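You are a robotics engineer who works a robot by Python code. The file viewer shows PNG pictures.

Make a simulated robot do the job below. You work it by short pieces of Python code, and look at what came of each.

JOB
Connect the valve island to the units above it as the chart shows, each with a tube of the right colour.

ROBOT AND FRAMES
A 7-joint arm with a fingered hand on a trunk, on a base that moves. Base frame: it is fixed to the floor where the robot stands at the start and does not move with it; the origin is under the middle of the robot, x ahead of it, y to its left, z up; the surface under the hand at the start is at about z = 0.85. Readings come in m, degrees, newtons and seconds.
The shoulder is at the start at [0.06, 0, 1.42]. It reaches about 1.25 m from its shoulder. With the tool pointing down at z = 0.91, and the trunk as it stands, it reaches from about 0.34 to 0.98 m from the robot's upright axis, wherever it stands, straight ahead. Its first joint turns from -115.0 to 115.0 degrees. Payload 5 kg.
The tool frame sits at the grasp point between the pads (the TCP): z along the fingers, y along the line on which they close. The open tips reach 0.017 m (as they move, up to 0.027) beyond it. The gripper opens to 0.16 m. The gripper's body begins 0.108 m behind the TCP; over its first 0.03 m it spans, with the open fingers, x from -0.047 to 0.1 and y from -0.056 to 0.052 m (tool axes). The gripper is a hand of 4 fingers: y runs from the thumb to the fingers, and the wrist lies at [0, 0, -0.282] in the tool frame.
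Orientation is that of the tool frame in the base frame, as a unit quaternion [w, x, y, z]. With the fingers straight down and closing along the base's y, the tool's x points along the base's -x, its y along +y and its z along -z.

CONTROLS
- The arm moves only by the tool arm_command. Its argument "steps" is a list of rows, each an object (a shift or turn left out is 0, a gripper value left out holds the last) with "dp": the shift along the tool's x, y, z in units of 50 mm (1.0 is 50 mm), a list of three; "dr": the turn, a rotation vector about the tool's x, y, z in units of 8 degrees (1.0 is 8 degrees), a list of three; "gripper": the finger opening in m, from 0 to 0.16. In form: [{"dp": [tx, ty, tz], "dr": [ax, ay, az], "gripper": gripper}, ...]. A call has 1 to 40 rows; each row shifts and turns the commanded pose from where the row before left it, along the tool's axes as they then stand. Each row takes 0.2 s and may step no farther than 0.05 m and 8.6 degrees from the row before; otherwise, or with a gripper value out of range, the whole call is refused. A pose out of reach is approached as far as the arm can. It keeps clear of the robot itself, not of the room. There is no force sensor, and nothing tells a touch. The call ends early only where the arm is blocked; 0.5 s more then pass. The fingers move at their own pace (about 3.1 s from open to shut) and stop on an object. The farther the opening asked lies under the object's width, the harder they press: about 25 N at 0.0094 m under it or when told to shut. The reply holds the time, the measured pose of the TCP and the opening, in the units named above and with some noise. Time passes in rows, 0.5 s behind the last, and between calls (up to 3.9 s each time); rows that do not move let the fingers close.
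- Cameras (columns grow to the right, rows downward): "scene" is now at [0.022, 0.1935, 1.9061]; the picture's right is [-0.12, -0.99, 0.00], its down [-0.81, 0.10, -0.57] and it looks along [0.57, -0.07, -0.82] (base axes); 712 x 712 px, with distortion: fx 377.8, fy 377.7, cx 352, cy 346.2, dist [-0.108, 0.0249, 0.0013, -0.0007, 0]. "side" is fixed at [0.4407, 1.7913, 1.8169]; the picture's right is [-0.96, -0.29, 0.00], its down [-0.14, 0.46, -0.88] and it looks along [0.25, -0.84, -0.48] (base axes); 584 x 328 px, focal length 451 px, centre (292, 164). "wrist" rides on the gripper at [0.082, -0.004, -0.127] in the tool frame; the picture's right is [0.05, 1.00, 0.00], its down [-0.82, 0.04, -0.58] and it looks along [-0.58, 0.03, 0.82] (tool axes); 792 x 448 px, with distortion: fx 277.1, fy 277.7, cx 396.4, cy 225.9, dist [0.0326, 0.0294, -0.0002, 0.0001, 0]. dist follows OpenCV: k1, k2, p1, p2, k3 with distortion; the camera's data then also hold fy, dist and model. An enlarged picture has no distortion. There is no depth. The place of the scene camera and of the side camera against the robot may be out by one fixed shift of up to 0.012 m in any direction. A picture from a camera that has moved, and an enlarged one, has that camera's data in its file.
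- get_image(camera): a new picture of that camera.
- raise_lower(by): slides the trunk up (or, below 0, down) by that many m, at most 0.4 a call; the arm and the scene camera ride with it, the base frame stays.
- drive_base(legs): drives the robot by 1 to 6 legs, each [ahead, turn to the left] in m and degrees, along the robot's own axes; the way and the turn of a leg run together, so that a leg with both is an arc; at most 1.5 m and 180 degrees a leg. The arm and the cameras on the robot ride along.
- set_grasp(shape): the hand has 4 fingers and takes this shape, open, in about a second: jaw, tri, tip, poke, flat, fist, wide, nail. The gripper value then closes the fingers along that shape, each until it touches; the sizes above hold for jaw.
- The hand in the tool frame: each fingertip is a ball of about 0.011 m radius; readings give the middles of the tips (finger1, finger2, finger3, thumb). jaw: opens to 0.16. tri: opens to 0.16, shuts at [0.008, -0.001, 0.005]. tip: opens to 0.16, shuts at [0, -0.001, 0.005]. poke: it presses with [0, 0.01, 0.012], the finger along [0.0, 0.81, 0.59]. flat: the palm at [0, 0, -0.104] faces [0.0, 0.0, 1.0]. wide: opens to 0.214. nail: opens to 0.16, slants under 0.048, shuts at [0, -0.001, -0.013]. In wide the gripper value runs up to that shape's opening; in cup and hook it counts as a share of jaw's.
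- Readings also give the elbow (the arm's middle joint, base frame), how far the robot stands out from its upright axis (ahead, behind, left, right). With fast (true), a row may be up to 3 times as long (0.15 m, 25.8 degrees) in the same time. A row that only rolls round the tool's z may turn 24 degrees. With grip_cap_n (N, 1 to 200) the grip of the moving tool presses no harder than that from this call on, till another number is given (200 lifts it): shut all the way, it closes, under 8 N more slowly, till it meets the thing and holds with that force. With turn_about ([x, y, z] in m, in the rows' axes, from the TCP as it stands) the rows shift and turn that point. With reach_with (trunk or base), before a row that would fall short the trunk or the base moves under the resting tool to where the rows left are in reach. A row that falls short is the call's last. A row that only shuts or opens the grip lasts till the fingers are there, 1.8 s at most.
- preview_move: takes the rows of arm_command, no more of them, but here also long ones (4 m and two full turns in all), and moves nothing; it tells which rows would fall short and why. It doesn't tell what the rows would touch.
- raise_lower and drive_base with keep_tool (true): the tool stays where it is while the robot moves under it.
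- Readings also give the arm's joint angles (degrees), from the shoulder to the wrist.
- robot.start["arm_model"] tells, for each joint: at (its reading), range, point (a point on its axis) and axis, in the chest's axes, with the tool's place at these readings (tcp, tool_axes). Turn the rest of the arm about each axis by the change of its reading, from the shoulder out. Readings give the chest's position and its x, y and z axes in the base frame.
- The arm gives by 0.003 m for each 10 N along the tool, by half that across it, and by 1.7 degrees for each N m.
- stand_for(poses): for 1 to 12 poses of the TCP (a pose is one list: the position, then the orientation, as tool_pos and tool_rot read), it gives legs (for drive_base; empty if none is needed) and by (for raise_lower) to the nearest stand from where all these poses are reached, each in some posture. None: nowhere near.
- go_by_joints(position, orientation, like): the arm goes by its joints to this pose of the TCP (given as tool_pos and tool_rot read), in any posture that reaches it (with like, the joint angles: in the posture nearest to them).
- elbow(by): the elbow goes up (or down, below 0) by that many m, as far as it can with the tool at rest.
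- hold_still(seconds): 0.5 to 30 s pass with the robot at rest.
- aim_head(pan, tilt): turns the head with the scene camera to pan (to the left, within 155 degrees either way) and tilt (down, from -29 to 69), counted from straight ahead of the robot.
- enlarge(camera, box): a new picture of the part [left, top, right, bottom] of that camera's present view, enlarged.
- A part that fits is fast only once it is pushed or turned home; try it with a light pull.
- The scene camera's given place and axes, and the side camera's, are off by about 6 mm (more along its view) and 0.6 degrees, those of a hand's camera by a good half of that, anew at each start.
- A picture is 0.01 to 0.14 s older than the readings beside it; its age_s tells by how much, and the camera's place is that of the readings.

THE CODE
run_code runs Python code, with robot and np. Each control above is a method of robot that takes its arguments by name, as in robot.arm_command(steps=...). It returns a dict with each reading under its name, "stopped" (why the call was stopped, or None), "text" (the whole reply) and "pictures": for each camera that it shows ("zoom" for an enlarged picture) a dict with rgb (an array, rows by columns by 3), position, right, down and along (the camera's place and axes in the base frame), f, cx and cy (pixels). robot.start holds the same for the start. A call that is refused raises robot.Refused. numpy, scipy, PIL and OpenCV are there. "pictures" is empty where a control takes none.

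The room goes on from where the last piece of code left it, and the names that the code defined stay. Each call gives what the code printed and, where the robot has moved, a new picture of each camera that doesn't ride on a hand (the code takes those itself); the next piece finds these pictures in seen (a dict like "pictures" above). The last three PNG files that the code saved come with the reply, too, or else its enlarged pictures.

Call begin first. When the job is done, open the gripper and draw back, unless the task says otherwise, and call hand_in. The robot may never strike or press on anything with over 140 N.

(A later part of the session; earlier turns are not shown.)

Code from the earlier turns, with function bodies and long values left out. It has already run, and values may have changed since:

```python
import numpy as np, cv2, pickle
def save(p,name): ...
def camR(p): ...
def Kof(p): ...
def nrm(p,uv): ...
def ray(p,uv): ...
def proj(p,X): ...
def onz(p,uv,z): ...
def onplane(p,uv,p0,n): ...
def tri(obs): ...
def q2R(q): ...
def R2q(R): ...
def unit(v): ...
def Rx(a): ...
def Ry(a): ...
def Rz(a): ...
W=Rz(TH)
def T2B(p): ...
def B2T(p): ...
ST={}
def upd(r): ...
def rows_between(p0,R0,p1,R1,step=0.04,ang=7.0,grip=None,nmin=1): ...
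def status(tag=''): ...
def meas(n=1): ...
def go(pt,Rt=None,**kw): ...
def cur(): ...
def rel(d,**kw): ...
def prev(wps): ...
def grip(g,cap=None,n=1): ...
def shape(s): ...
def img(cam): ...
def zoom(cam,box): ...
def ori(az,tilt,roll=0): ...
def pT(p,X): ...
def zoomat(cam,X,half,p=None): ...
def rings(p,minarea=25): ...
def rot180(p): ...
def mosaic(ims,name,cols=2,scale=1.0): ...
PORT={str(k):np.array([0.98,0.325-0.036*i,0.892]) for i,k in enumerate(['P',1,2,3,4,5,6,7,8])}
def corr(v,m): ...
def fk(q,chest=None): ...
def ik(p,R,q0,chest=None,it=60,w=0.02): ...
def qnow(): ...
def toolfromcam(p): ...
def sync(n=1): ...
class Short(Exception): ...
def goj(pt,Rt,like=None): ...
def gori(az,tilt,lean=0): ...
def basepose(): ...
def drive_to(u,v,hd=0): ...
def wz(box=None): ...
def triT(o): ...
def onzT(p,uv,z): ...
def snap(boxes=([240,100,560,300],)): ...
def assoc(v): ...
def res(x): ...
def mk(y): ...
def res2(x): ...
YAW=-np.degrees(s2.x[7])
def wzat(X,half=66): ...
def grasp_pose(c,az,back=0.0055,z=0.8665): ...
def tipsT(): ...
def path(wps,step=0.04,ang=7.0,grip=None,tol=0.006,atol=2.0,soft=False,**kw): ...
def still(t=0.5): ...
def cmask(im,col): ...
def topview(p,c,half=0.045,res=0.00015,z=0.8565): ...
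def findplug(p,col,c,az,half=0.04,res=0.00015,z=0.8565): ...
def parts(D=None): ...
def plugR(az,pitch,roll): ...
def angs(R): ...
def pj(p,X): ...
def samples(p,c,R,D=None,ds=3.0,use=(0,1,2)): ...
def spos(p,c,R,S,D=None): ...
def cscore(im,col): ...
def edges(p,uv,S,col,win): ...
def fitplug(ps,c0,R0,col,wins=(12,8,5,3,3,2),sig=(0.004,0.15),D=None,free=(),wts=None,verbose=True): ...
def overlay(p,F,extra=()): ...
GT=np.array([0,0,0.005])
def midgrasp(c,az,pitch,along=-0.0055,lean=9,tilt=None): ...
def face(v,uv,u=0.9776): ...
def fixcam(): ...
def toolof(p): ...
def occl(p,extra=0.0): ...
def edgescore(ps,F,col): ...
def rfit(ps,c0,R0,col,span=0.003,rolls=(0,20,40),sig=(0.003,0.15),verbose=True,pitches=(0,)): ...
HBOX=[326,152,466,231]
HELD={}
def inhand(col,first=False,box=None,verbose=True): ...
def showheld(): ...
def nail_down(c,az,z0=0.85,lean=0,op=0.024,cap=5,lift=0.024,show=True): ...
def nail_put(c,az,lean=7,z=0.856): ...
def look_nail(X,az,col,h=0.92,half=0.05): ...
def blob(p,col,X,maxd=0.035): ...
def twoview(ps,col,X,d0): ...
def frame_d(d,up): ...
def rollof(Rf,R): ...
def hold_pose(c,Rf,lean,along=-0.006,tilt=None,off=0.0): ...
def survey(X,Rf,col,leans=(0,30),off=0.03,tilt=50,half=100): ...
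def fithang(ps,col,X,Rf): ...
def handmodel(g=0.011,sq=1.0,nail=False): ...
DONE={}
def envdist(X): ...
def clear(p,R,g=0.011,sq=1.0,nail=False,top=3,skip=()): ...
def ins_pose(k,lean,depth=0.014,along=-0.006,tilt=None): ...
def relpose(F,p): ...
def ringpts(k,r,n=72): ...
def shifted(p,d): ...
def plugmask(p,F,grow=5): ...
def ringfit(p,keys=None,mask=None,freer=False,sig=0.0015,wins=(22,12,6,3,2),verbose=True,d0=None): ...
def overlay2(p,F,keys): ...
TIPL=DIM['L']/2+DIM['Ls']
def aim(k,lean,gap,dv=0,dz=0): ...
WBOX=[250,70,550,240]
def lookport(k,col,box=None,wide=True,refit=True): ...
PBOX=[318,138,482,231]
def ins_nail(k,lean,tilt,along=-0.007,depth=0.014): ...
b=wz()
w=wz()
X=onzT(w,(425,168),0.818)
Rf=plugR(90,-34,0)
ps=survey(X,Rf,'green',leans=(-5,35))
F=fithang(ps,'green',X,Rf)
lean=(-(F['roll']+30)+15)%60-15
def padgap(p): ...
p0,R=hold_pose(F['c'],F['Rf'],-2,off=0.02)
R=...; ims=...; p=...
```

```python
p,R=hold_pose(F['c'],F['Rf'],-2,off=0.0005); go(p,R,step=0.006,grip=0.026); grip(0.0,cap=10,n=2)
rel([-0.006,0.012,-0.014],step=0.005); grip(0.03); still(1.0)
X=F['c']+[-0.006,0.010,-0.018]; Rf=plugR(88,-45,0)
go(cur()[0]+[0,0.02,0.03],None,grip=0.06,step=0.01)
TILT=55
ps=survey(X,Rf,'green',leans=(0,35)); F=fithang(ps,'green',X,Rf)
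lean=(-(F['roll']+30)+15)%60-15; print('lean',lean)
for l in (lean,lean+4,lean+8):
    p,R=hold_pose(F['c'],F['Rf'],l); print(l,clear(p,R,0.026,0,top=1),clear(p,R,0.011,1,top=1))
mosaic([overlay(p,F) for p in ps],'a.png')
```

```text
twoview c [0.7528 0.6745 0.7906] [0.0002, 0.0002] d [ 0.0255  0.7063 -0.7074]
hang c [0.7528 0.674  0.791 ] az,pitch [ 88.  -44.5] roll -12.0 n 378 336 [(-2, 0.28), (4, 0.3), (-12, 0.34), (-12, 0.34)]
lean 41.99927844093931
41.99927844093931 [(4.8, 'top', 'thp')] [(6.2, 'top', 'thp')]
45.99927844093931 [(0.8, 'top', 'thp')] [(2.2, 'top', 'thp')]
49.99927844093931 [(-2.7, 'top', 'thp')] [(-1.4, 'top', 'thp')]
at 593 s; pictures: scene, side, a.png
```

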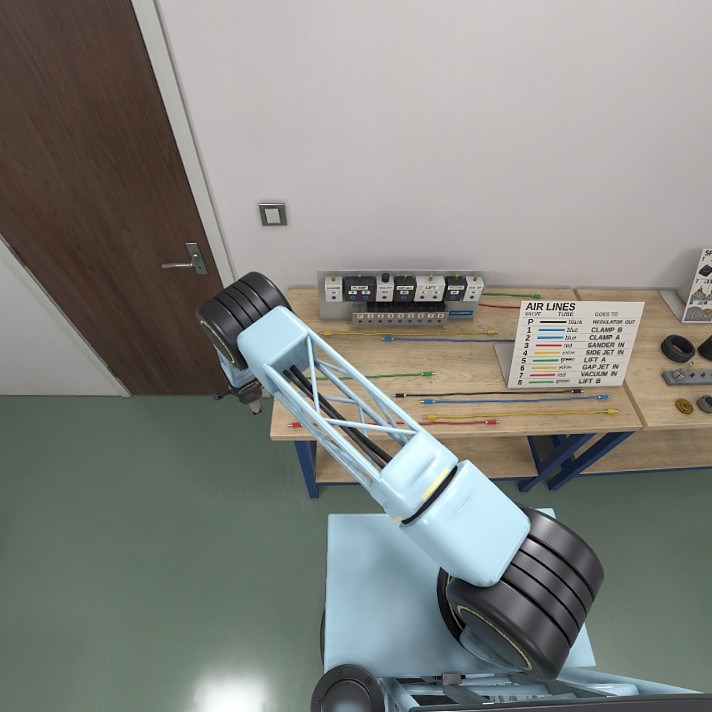

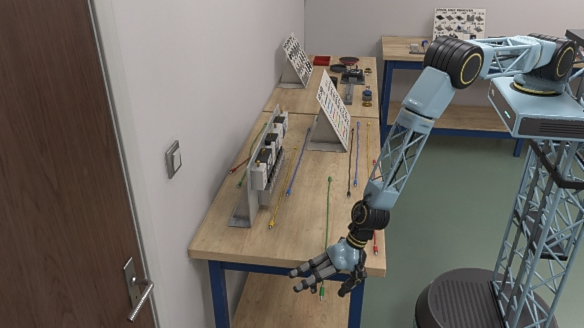

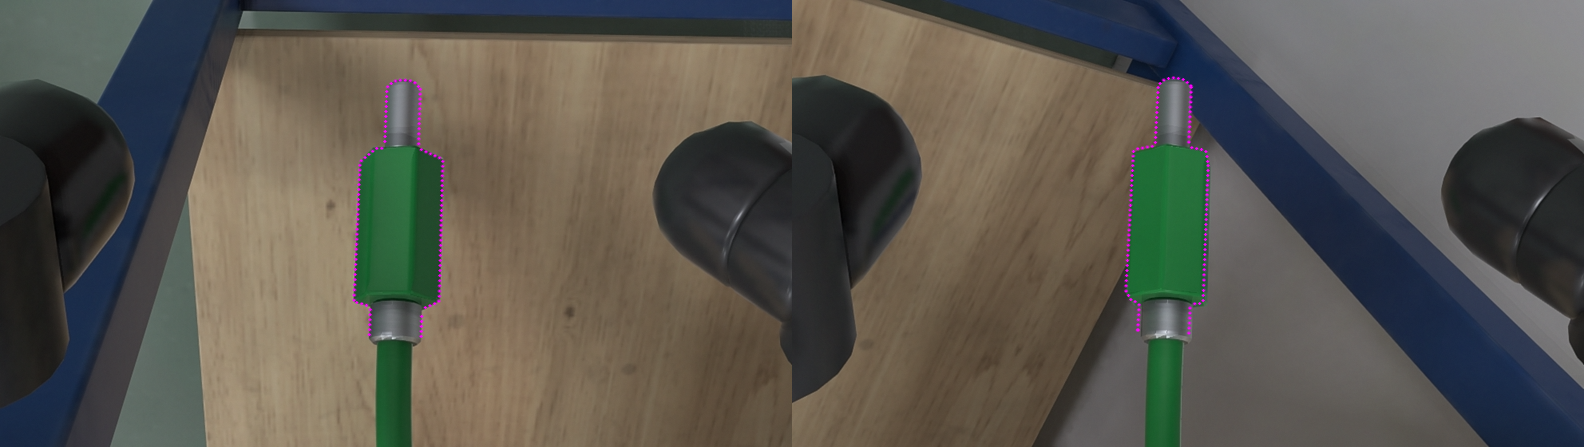

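```python
lib11=r'''
def relpose(F,p):
    tp,tR=toolof(p); M=ori(0,TILT,0)@tR.T; return (M@(F['c']-tp)-ori(0,TILT,0)@GT)*1000,angs(M@F['R'])
def padgrip(F,lean,col,want=(6.0,0.0,-0.3),cap=10,op=0.027,iters=2):
    p0,R=hold_pose(F['c'],F['Rf'],lean,off=0.02); p,R=hold_pose(F['c'],F['Rf'],lean)
    go(p0,R,grip=op,step=0.02); go(p,R,step=0.006); still(); G=F
    for it in range(iters+1):
        a0=occl(wz(HBOX)); G=rfit([a0],G['c'],F['R'],col,rolls=(0,),sig=(0.002,0.08),verbose=False,span=0.003); rp,ra=relpose(G,a0); r2=relpose(F,a0)[0]
        print('open pinch: plug at',rp.round(1),ra.round(1),'two-view',r2.round(1),'score',round(float(G['sc']),2))
        e=(rp-np.array(want))/1000
        if abs(rp[2]-r2[2])>2.5 and it==0: e[2]=((rp[2]+r2[2])/2-want[2])/1000
        if np.abs(e).max()<0.0007 or it==iters: break
        tp,tR=toolof(a0); rel(tR@ori(0,TILT,0).T@e,step=0.005); still()
    tp,tR=toolof(a0); HELD['c']=tR.T@(G['c']-tp); HELD['R']=tR.T@G['R']
    grip(0.0,cap=cap,n=2); a1,F1=inhand(col,first=True)
    return [overlay(a0,G),overlay(a1,F1)]
'''
open('lib11.py','w').write(lib11); exec(lib11)
ims=padgrip(F,lean,'green')
p,R=cur(); 
path([(p+[0,0.01,0.04],R),([0.75,0.66,0.90],gori(88,TILT-15,30))],step=0.015); a,G=inhand('green'); ims.append(overlay(a,G))
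mosaic(ims,'a.png'); status()
```

```text
open pinch: plug at [ 2.6 -3.2  3. ] [ 0.5 -1.4 28.8] two-view [ 4.3 -2.1  2.2] score 0.38
open pinch: plug at [ 6.2 -0.7 -0.5] [ 0.4 -1.6 29.7] two-view [ 6.8  1.5 -2.3] score 0.34
held: rel. to grasp point (along,left,up) mm [ 5.69  0.23 -0.51] yaw,pitch,roll [  2.9  -1.2 -29.4] open 0.0092
   score 0.34 n 200 192
held: rel. to grasp point (along,left,up) mm [5.62 0.36 0.04] yaw,pitch,roll [  2.6   0.  -29.4] open 0.0092
   score 0.35 n 204 190
 T [0.7503 0.6626 0.8977] z [ 0.405  0.626 -0.666] x [-0.295  0.779  0.553] open 0.0092 q [-54.0, 78.4, -28.4, 95.9, -32.7, -52.1, 85.2] t 601.2
at 601 s; pictures: scene, side, a.png
```

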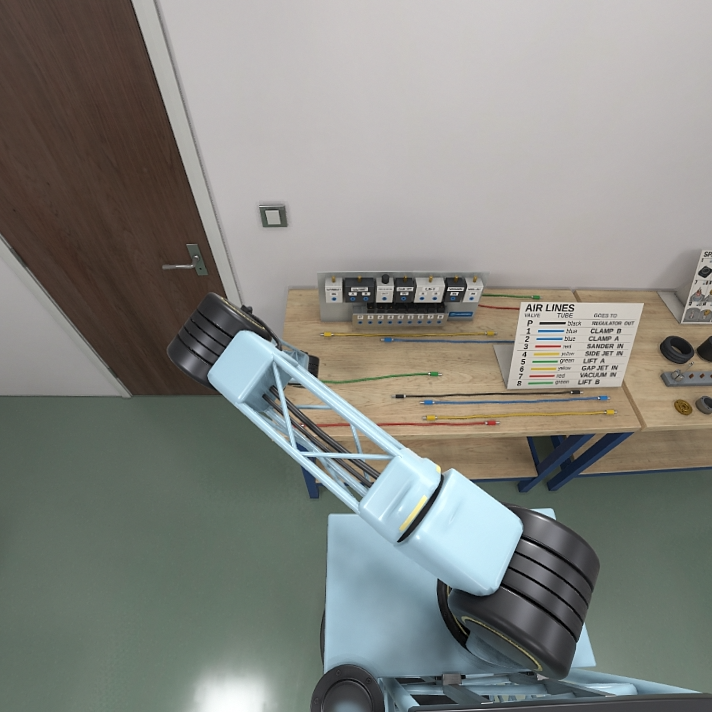

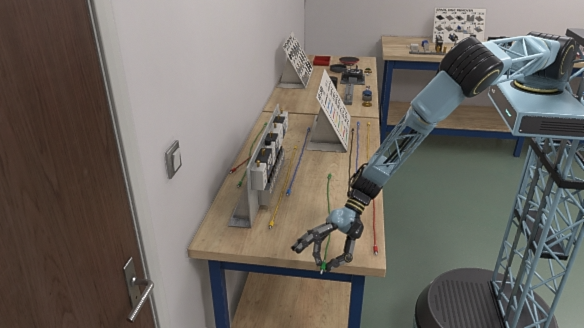

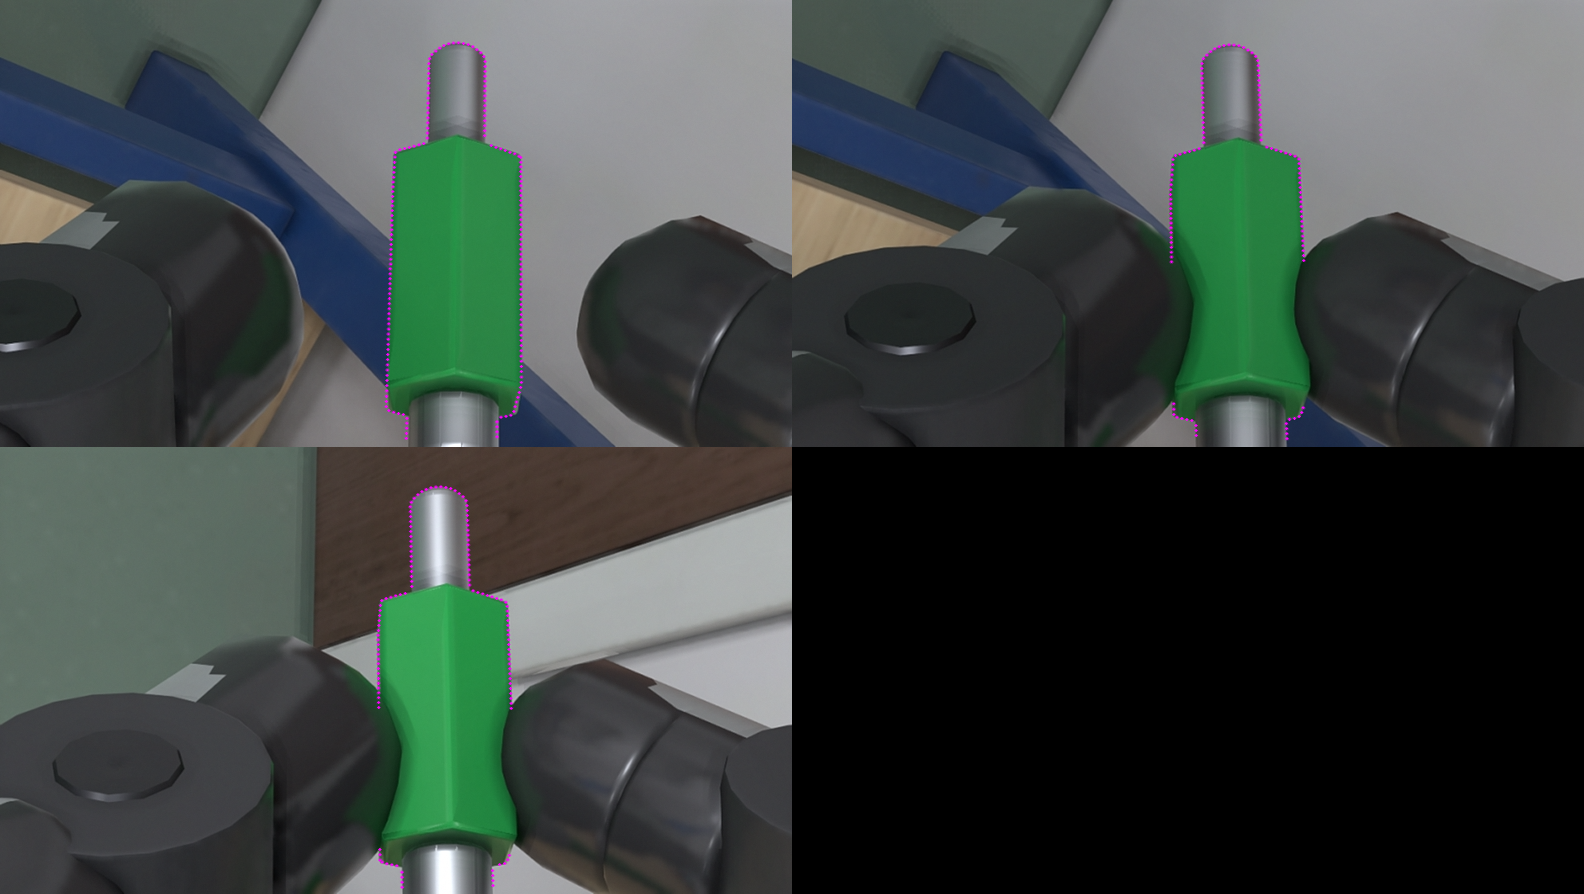

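```python
ims=[]
path([([0.78,0.56,1.0],gori(80,TILT,30)),([0.82,0.42,1.05],gori(50,TILT,25))],step=0.03); a,G=inhand('green'); ims.append(overlay(a,G))
p,R=aim('8',12,0.03)
path([([0.85,0.22,1.03],gori(20,TILT,20)),(p+[-0.02,0,0.02],R)],step=0.03); a,G=inhand('green'); ims.append(overlay(a,G)); status()
p,R=aim('8',12,0.004); print(clear(p,R,sq=1)); go(p,R,step=0.015); still()
q,G,off,d=lookport('8','green')
sd=zoomat('side',PORT['8']+[-0.015,0.03,0],24)
mosaic(ims+[overlay2(q,G,['8','7']),overlay2(sd,G,['8','7','6','5','4'])],'a.png')
```

```text
held: rel. to grasp point (along,left,up) mm [ 6.03  0.14 -0.87] yaw,pitch,roll [ 2.3  0.6 29.9] open 0.0092
   score 0.3 n 205 195
held: rel. to grasp point (along,left,up) mm [ 6.    0.13 -0.79] yaw,pitch,roll [ 3.8 -0.5 30. ] open 0.0092
   score 0.26 n 203 162
 T [0.8911 0.0338 0.9197] z [ 0.813 -0.156 -0.561] x [0.581 0.151 0.8  ] open 0.0092 q [-15.7, 77.9, -27.8, 103.0, -0.9, -50.6, 108.6] t 607.5
[(20.1, 'island', 'thn'), (27.7, 'top', 'thn'), (49.1, 'sol', 'f2')]
held: rel. to grasp point (along,left,up) mm [ 5.73  0.22 -0.13] yaw,pitch,roll [ 4.3  1.1 29.9] open 0.0092
   score 0.27 n 177 140
rings ['6', '7', '8'] shift mm [ 1.24 -0.85 -0.44] n 203 inl 203 rms 0.44 
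rings ['7', '8'] shift mm [ 1.39 -0.84 -0.53] n 121 inl 120 rms 0.55 
tip - port (u,v,z) mm [-4.67  2.51  0.75] az,pitch [1.1 1.1] t 610.0
at 610 s; pictures: scene, side, a.png
```

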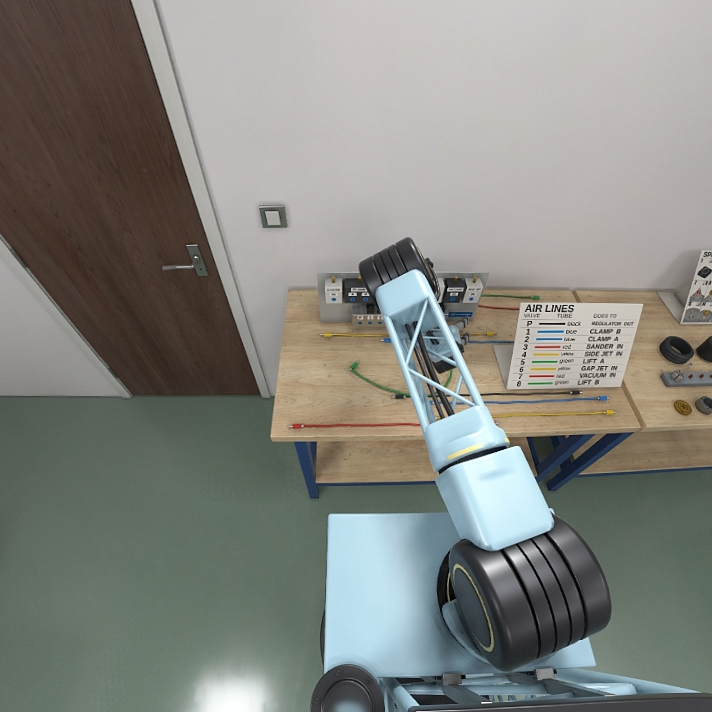

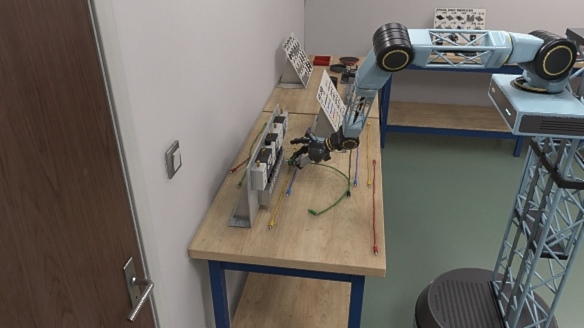

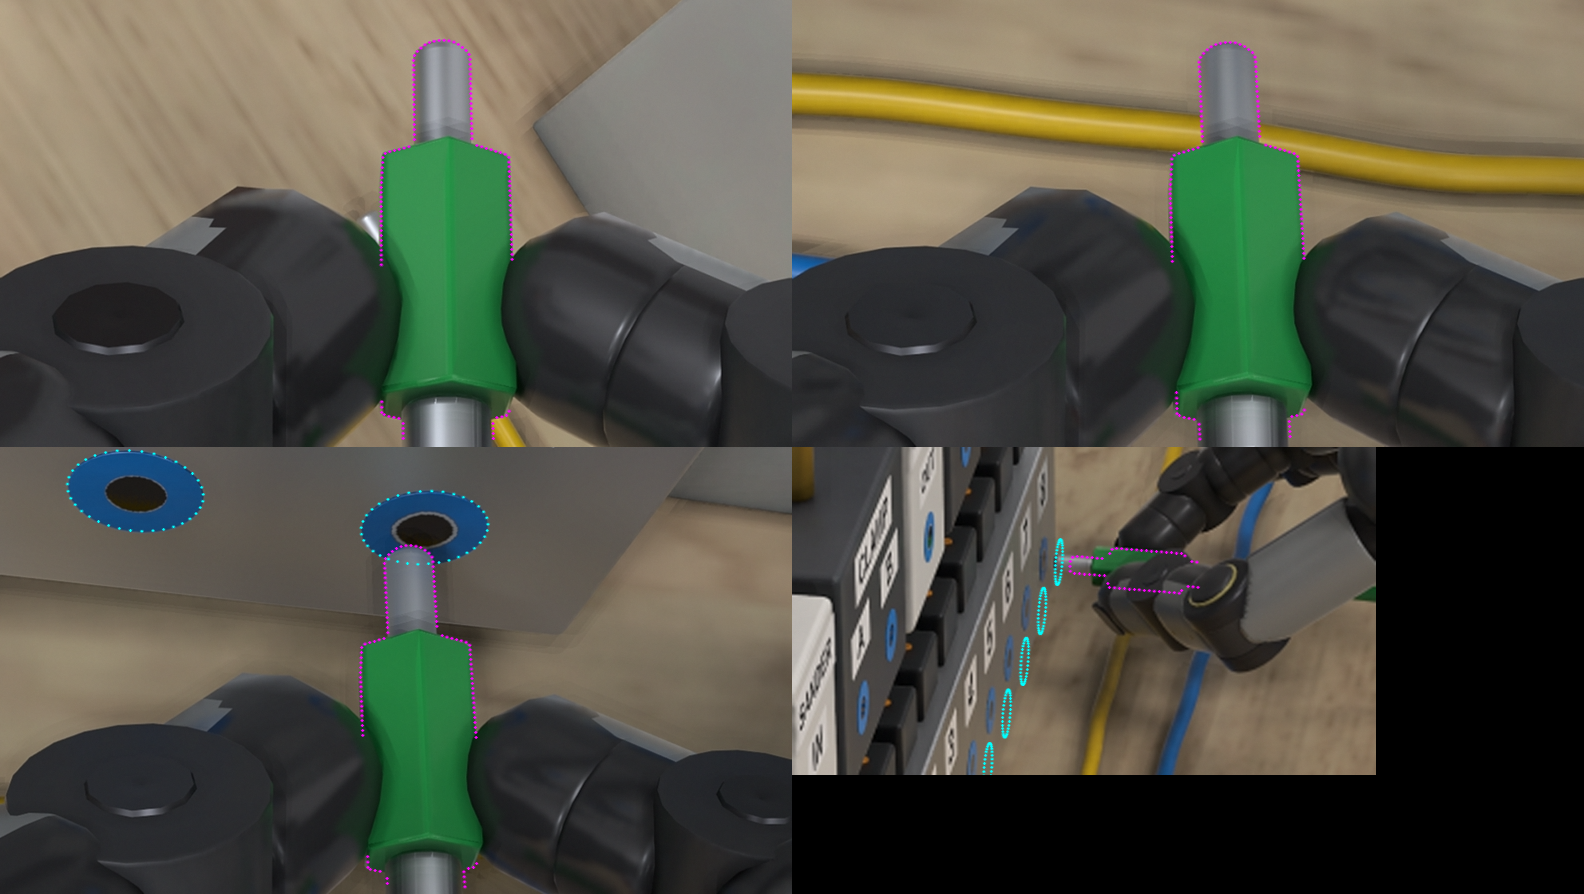

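```python
SIDE0=np.zeros(3)
def sideview(k,G,first=False):
    global SIDE0
    sd=zoomat('side',PORT[k]+[-0.015,0.03,0],24)
    if first:
        Rc=W.T@camR(sd); z=np.linalg.norm(T2B(PORT[k])-sd['position']); SIDE0=(Rc[:,0]*16+Rc[:,1]*1)*z/sd['f']
    r=ringfit(sd,d0=SIDE0,sig=0.01,wins=(4,3,2),mask=plugmask(shifted(sd,SIDE0),G)); 
    if r is not None: SIDE0=r[0]
    return shifted(sd,SIDE0)
s1=sideview('8',G,True)
rel([0.003,-0.0025,-0.0005],step=0.004); still()
q,G,off,d=lookport('8','green'); s1=sideview('8',G)
im=overlay2(s1,G,['8','7','6','5','4']); x,y=pj(s1,np.array([PORT['8']]))[0].astype(int)
big=cv2.resize(s1['rgb'][y-45:y+45,x-40:x+110],None,fx=5,fy=5,interpolation=cv2.INTER_CUBIC); big2=big.copy()
S=samples(s1,G['c'],G['R'],ds=2)
for u_,v_ in np.vstack([spos(s1,G['c'],G['R'],S),pj(s1,ringpts('8',0.008,24))]): cv2.circle(big2,(int((u_-x+40+.5)*5),int((v_-y+45+.5)*5)),1,(255,0,255),-1)
mosaic([overlay2(q,G,['8','7']),im,big,big2],'a.png')
```

```text
rings ['4', '5', '6', '7', '8', 'CA', 'CB', 'REG', 'GAP'] shift mm [-5.24 -0.24 -0.77] n 553 inl 340 rms 0.65 
held: rel. to grasp point (along,left,up) mm [ 5.65  0.32 -0.02] yaw,pitch,roll [  4.    0.9 -28.3] open 0.0092
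   score 0.29 n 172 147
rings ['6', '7', '8'] shift mm [ 0.61 -0.5   0.01] n 202 inl 202 rms 0.45 
rings ['7', '8'] shift mm [ 0.78 -0.5  -0.12] n 131 inl 127 rms 0.55 
tip - port (u,v,z) mm [-1.69 -0.33  0.44] az,pitch [0.6 1. ] t 611.0
rings ['4', '5', '6', '7', '8', 'CA', 'CB', 'REG', 'GAP'] shift mm [-5.73  1.94  0.45] n 540 inl 351 rms 0.69
at 611 s; pictures: scene, side, a.png
```

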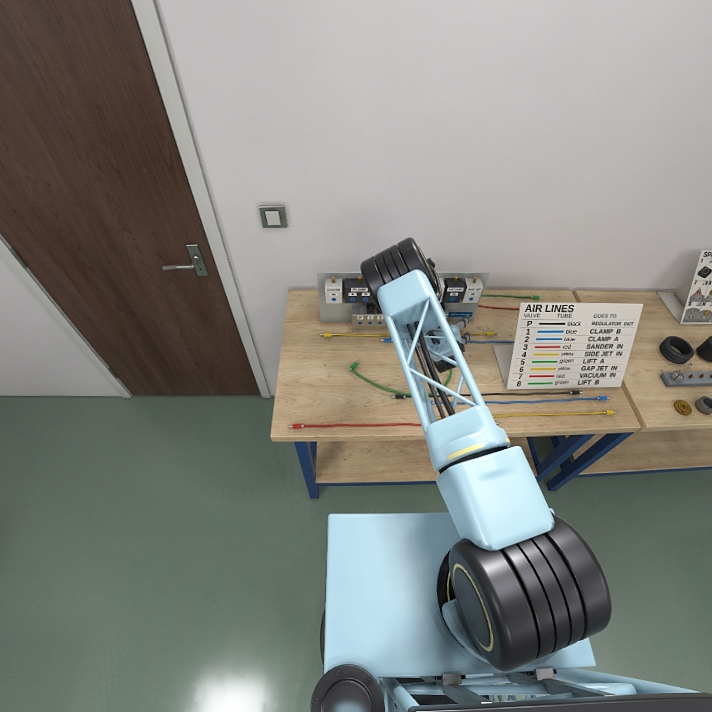

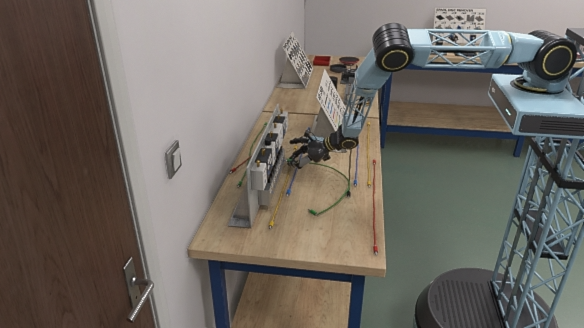

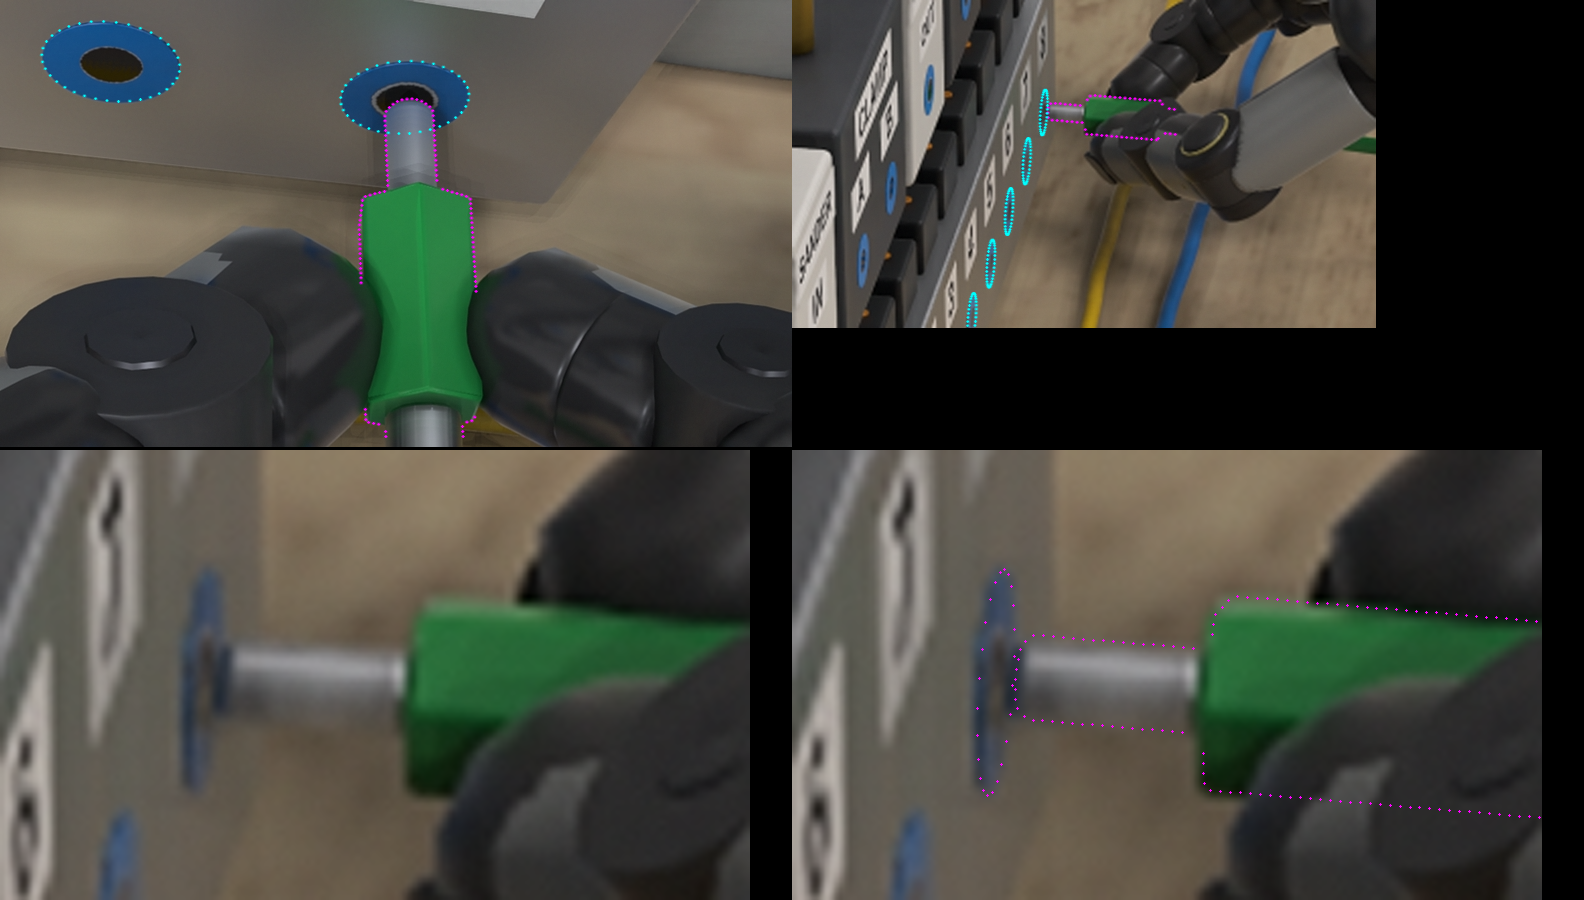

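```python
ims=[]
for du,dv in [(0.005,0.0003),(0.005,0),(0.004,0)]:
    rel([du,dv,0],step=0.002,soft=True)
    q,G,off,d=lookport('8','green'); ims.append(overlay2(q,G,['8'])); print('  commanded vs read',(B2T(ST['p']-ST['cp'])*1000).round(1))
    if du==0.005 and dv>0 and off[0]<0.0015: break
ims.append(zoomat('side',PORT['8']+[-0.015,0.03,0],24)['rgb'])
mosaic(ims,'a.png')
```

```text
held: rel. to grasp point (along,left,up) mm [4.84 0.17 1.96] yaw,pitch,roll [ 2.6 -5.  28.1] open 0.0092
   score 0.29 n 169 151
rings ['6', '7', '8'] shift mm [ 0.71 -0.6  -0.64] n 202 inl 202 rms 0.47 
rings ['7', '8'] shift mm [ 0.83 -0.58 -0.71] n 132 inl 119 rms 0.54 
tip - port (u,v,z) mm [ 1.37 -0.24 -0.84] az,pitch [-1.9 -4.5] t 611.8
  commanded vs read [-0.1  3.5 -0.2]
at 612 s; pictures: scene, side, a.png
```

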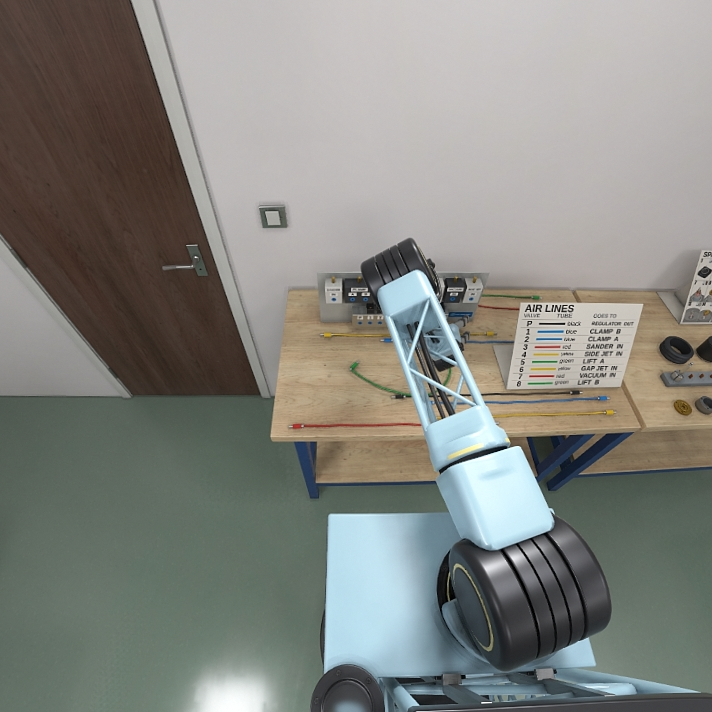

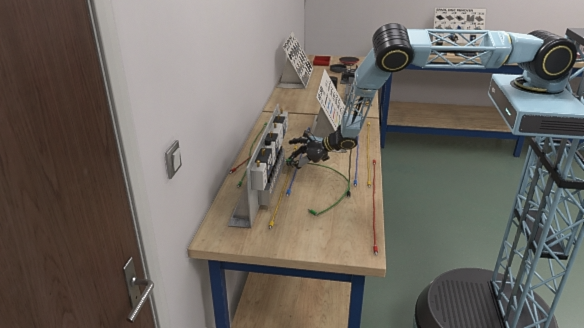

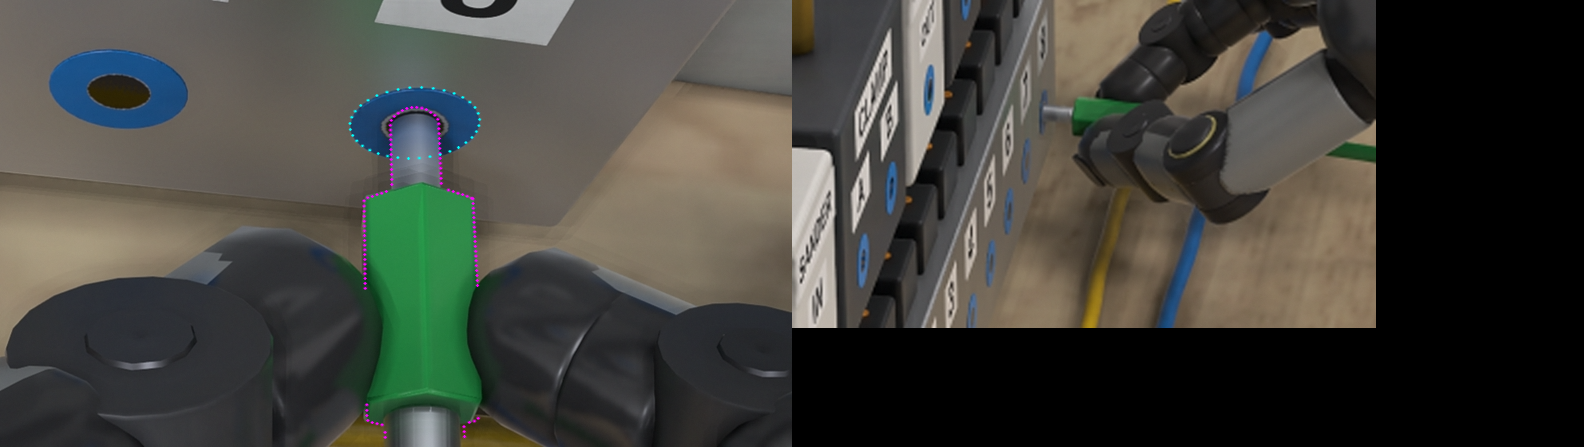

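```python
src=open('lib6.py').read().replace("            if 'occ' in p and p['occ'][int(x[1]),int(x[0])]: continue",
"""            if 'occ' in p and p['occ'][int(x[1]),int(x[0])]: continue
            if p.get('clip') is not None and k==1 and (c+R@(P[k][h[i]]*(1-t)+P[k][h[(i+1)%len(h)]]*t))[0]>p['clip']: continue""")
src=src.replace("DIM=dict(L=0.026,Rh=0.00745,Ls=0.013,rs=0.0024,Lc=0.0062,rc=0.0043)","DIM=dict(L=0.0258,Rh=0.00738,Ls=0.014,rs=0.003,Lc=0.0062,rc=0.0044)")
open('lib6.py','w').write(src); exec(src)
lib12=r'''
def setheld(rp,ra):
    M=ori(0,TILT,0); HELD['c']=GT+M.T@(np.array(rp)/1000); HELD['R']=M.T@plugR(*ra)
def track(k,col,verbose=True):
    """plug partly in the port: fit with the sunk stem hidden and the depth held"""
    p=occl(wz(PBOX)); tp,tR=toolof(p); F=dict(c=tp+tR@HELD['c'],R=tR@HELD['R'])
    w=occl(wz(WBOX),0.002); r=ringfit(w,mask=plugmask(w,F,9),verbose=False); d=r[0] if r else np.zeros(3)
    q=shifted(p,d); q['clip']=PORT[k][0]-0.003; c0=F['c']+d
    G=rfit([q],c0,F['R'],col,span=0.002,rolls=(0,),sig=(0.0006,0.03),verbose=False)
    slip=(G['c']-c0); off=G['c']+G['R'][:,0]*TIPL-PORT[k]
    if verbose: print('depth %.1f'%(off[0]*1000),'tip v,z',(off[1:]*1000).round(1),'centre v,z',((G['c']-PORT[k])[1:]*1000).round(1),'az,pitch',(angs(G['R'])[:2]-[YAW,0]).round(1),'slip',(slip*1000).round(1),'hand u %.1f'%((tp+d-PORT[k])[0]*1000),'cmd u %.1f'%((cur()[0]-PORT[k])[0]*1000),'sc %.2f'%G['sc'],'open',ST['r']['opening'])
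    return q,G,off,slip
'''
open('lib12.py','w').write(lib12); exec(lib12)
setheld((5.65,0.32,-0.02),(4.0,0.9,-28.3))
ims=[]
q,G,off,sl=track('8','green')
for du in (0.004,0.003,0.003):
    rel([du,0,0],step=0.002,soft=True); q,G,off,sl=track('8','green'); ims.append(overlay2(q,G,['8']))
    if np.linalg.norm(sl)>0.002: break
ims.append(zoomat('side',PORT['8']+[-0.015,0.03,0],24)['rgb'])
mosaic(ims,'a.png')
```

```text
depth 2.2 tip v,z [-0.1  0.4] centre v,z [ 0.2 -0.6] az,pitch [-0.5  2.2] slip [-0.1 -0.2  0.1] hand u -34.3 cmd u -33.0 sc 0.30 open 0.0092
depth 4.4 tip v,z [-0.2  0.3] centre v,z [ 0.1 -0.6] az,pitch [-0.7  2. ] slip [-0.6 -0.1  0.6] hand u -31.6 cmd u -29.0 sc 0.35 open 0.0093
depth 7.2 tip v,z [-0.3  0.5] centre v,z [ 0.  -0.2] az,pitch [-0.5  1.6] slip [-0.7 -0.1  0.5] hand u -28.8 cmd u -26.0 sc 0.37 open 0.0093
depth 7.9 tip v,z [-0.3  0.4] centre v,z [-0.6 -1. ] az,pitch [0.7 3. ] slip [-1.  -0.3  0.4] hand u -27.8 cmd u -23.0 sc 0.35 open 0.0094
at 614 s; pictures: scene, side, a.png
```

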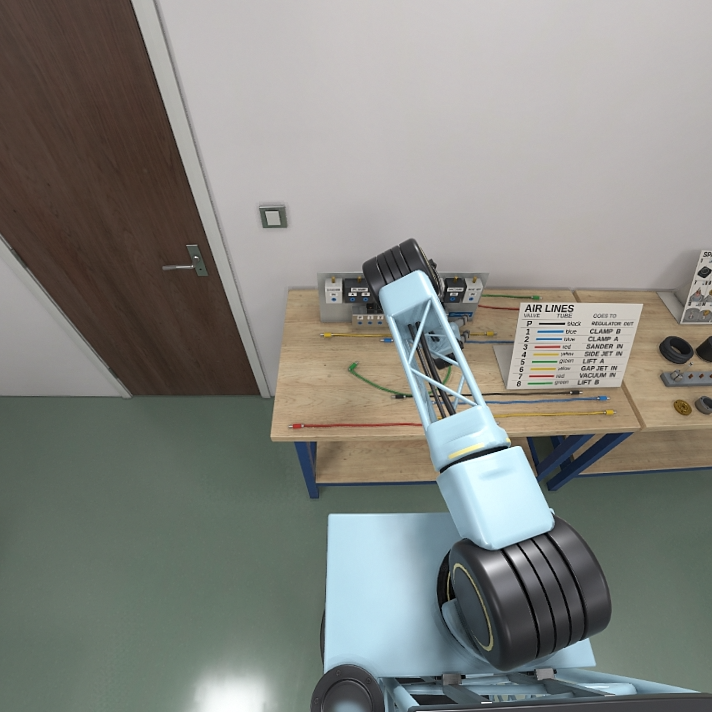

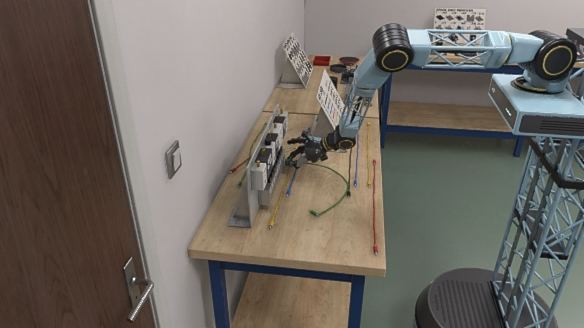

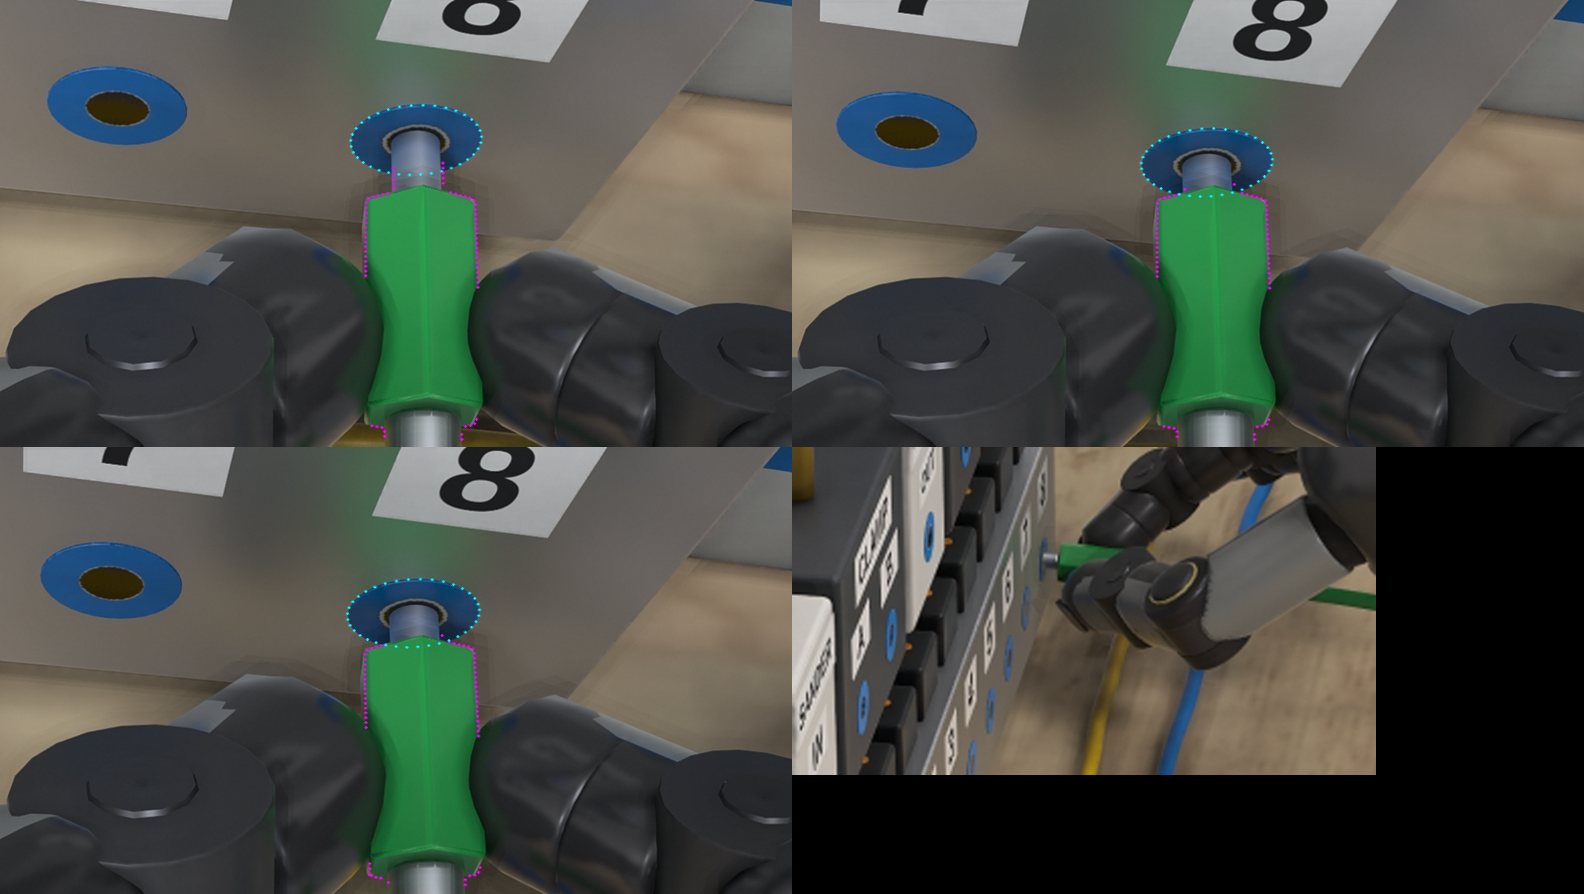

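```python
ims=[]
grip(0.0,cap=22)
for du in (0.002,0.002,0.002,0.002,0.002):
    rel([du,0,0],step=0.002,soft=True,tol=0.02); q,G,off,sl=track('8','green'); ims.append(overlay2(q,G,['8']))
    if np.linalg.norm(sl)>0.003 or off[0]>0.0133: break
ims=ims[-3:]; ims.append(zoomat('side',PORT['8']+[-0.015,0.03,0],24)['rgb'])
mosaic(ims,'a.png')
```

```text
depth 8.0 tip v,z [-0.2  0.6] centre v,z [-0.4 -0.6] az,pitch [0.4 2.7] slip [-1.5 -0.1  1. ] hand u -27.1 cmd u -21.0 sc 0.33 open 0.0098
depth 8.5 tip v,z [-0.2  0.6] centre v,z [-0.5 -1. ] az,pitch [0.7 3.3] slip [-1.6 -0.2  0.8] hand u -26.4 cmd u -19.0 sc 0.33 open 0.0099
depth 9.2 tip v,z [-0.2  0.5] centre v,z [-0.4 -0.9] az,pitch [0.6 3. ] slip [-1.8 -0.2  0.9] hand u -25.6 cmd u -17.0 sc 0.33 open 0.01
depth 13.1 tip v,z [-0.4  0. ] centre v,z [-0.3 -0.8] az,pitch [-0.2  1.8] slip [-1.8 -0.1  1.1] hand u -21.8 cmd u -15.0 sc 0.35 open 0.0101
depth 14.0 tip v,z [-0.5 -0.5] centre v,z [-0.5 -1.1] az,pitch [0.1 1.2] slip [-2.  -0.4  1. ] hand u -20.6 cmd u -13.0 sc 0.33 open 0.0104
at 617 s; pictures: scene, side, a.png
```

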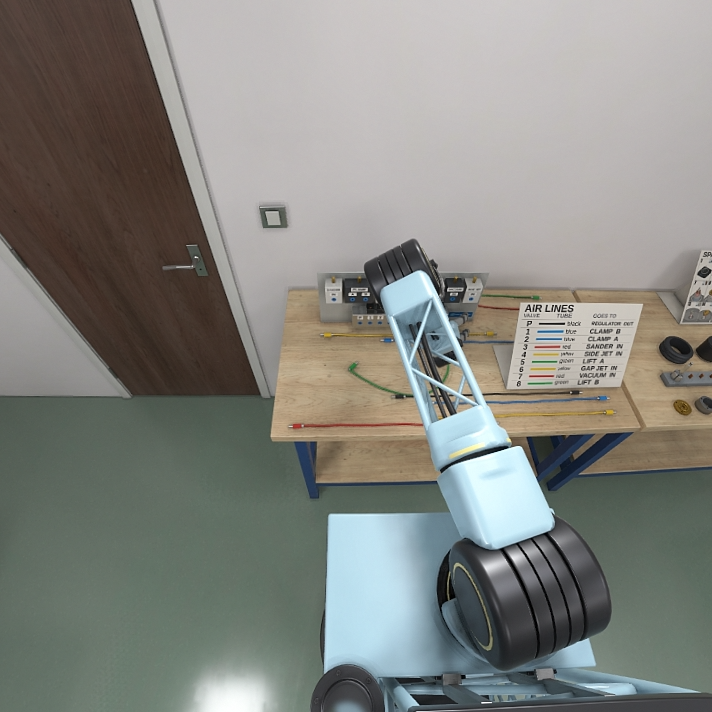

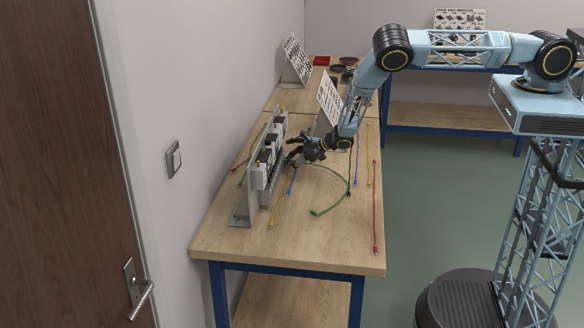

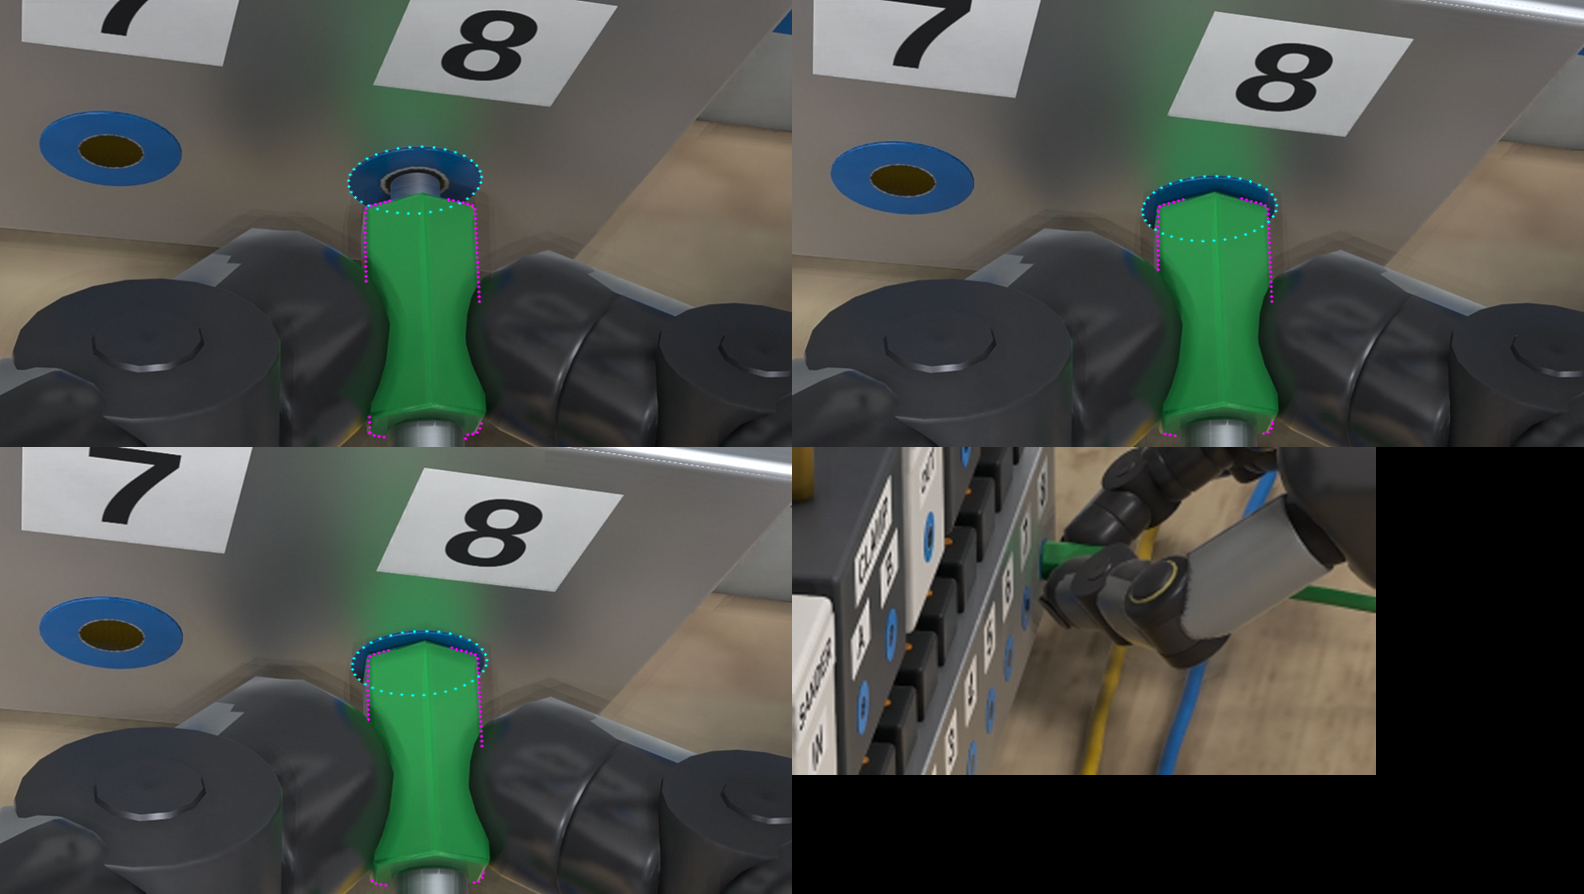

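```python
rel([0.0015,0,0],step=0.002,soft=True,tol=0.02); q,G,off,sl=track('8','green')
rel([-0.009,0,0],step=0.003,soft=True,tol=0.02); q,G,off,sl=track('8','green'); i1=overlay2(q,G,['8'])
rel([-0.0035,0,0],step=0.002,soft=True,tol=0.02); q,G,off,sl=track('8','green'); i2=overlay2(q,G,['8'])
rel([0.003,0,0],step=0.002,soft=True,tol=0.02)
grip(0.019); p,R=cur()
go(p+[-0.012,0.006,0.03],R,step=0.008); still(); DONE['8']='green'
i3=wzat(PORT['8']+[-0.015,0,0],90)
mosaic([i1,i2,i3,zoomat('side',PORT['8']+[-0.015,0.03,0],24)],'a.png')
```

```text
depth 14.1 tip v,z [-0.5 -0.5] centre v,z [-0.5 -1.1] az,pitch [0.2 1.4] slip [-2.1 -0.5  0.9] hand u -20.5 cmd u -11.5 sc 0.33 open 0.0104
depth 14.1 tip v,z [-0.5 -0.1] centre v,z [-0.5 -0.8] az,pitch [0.2 1.4] slip [-1.  -0.7  0.2] hand u -21.6 cmd u -20.5 sc 0.35 open 0.0101
depth 14.2 tip v,z [-0.4 -0.1] centre v,z [-0.5 -0.7] az,pitch [0.2 1.4] slip [-0.5 -0.6  0.1] hand u -22.0 cmd u -24.0 sc 0.34 open 0.0097
at 623 s; pictures: scene, side, a.png
```

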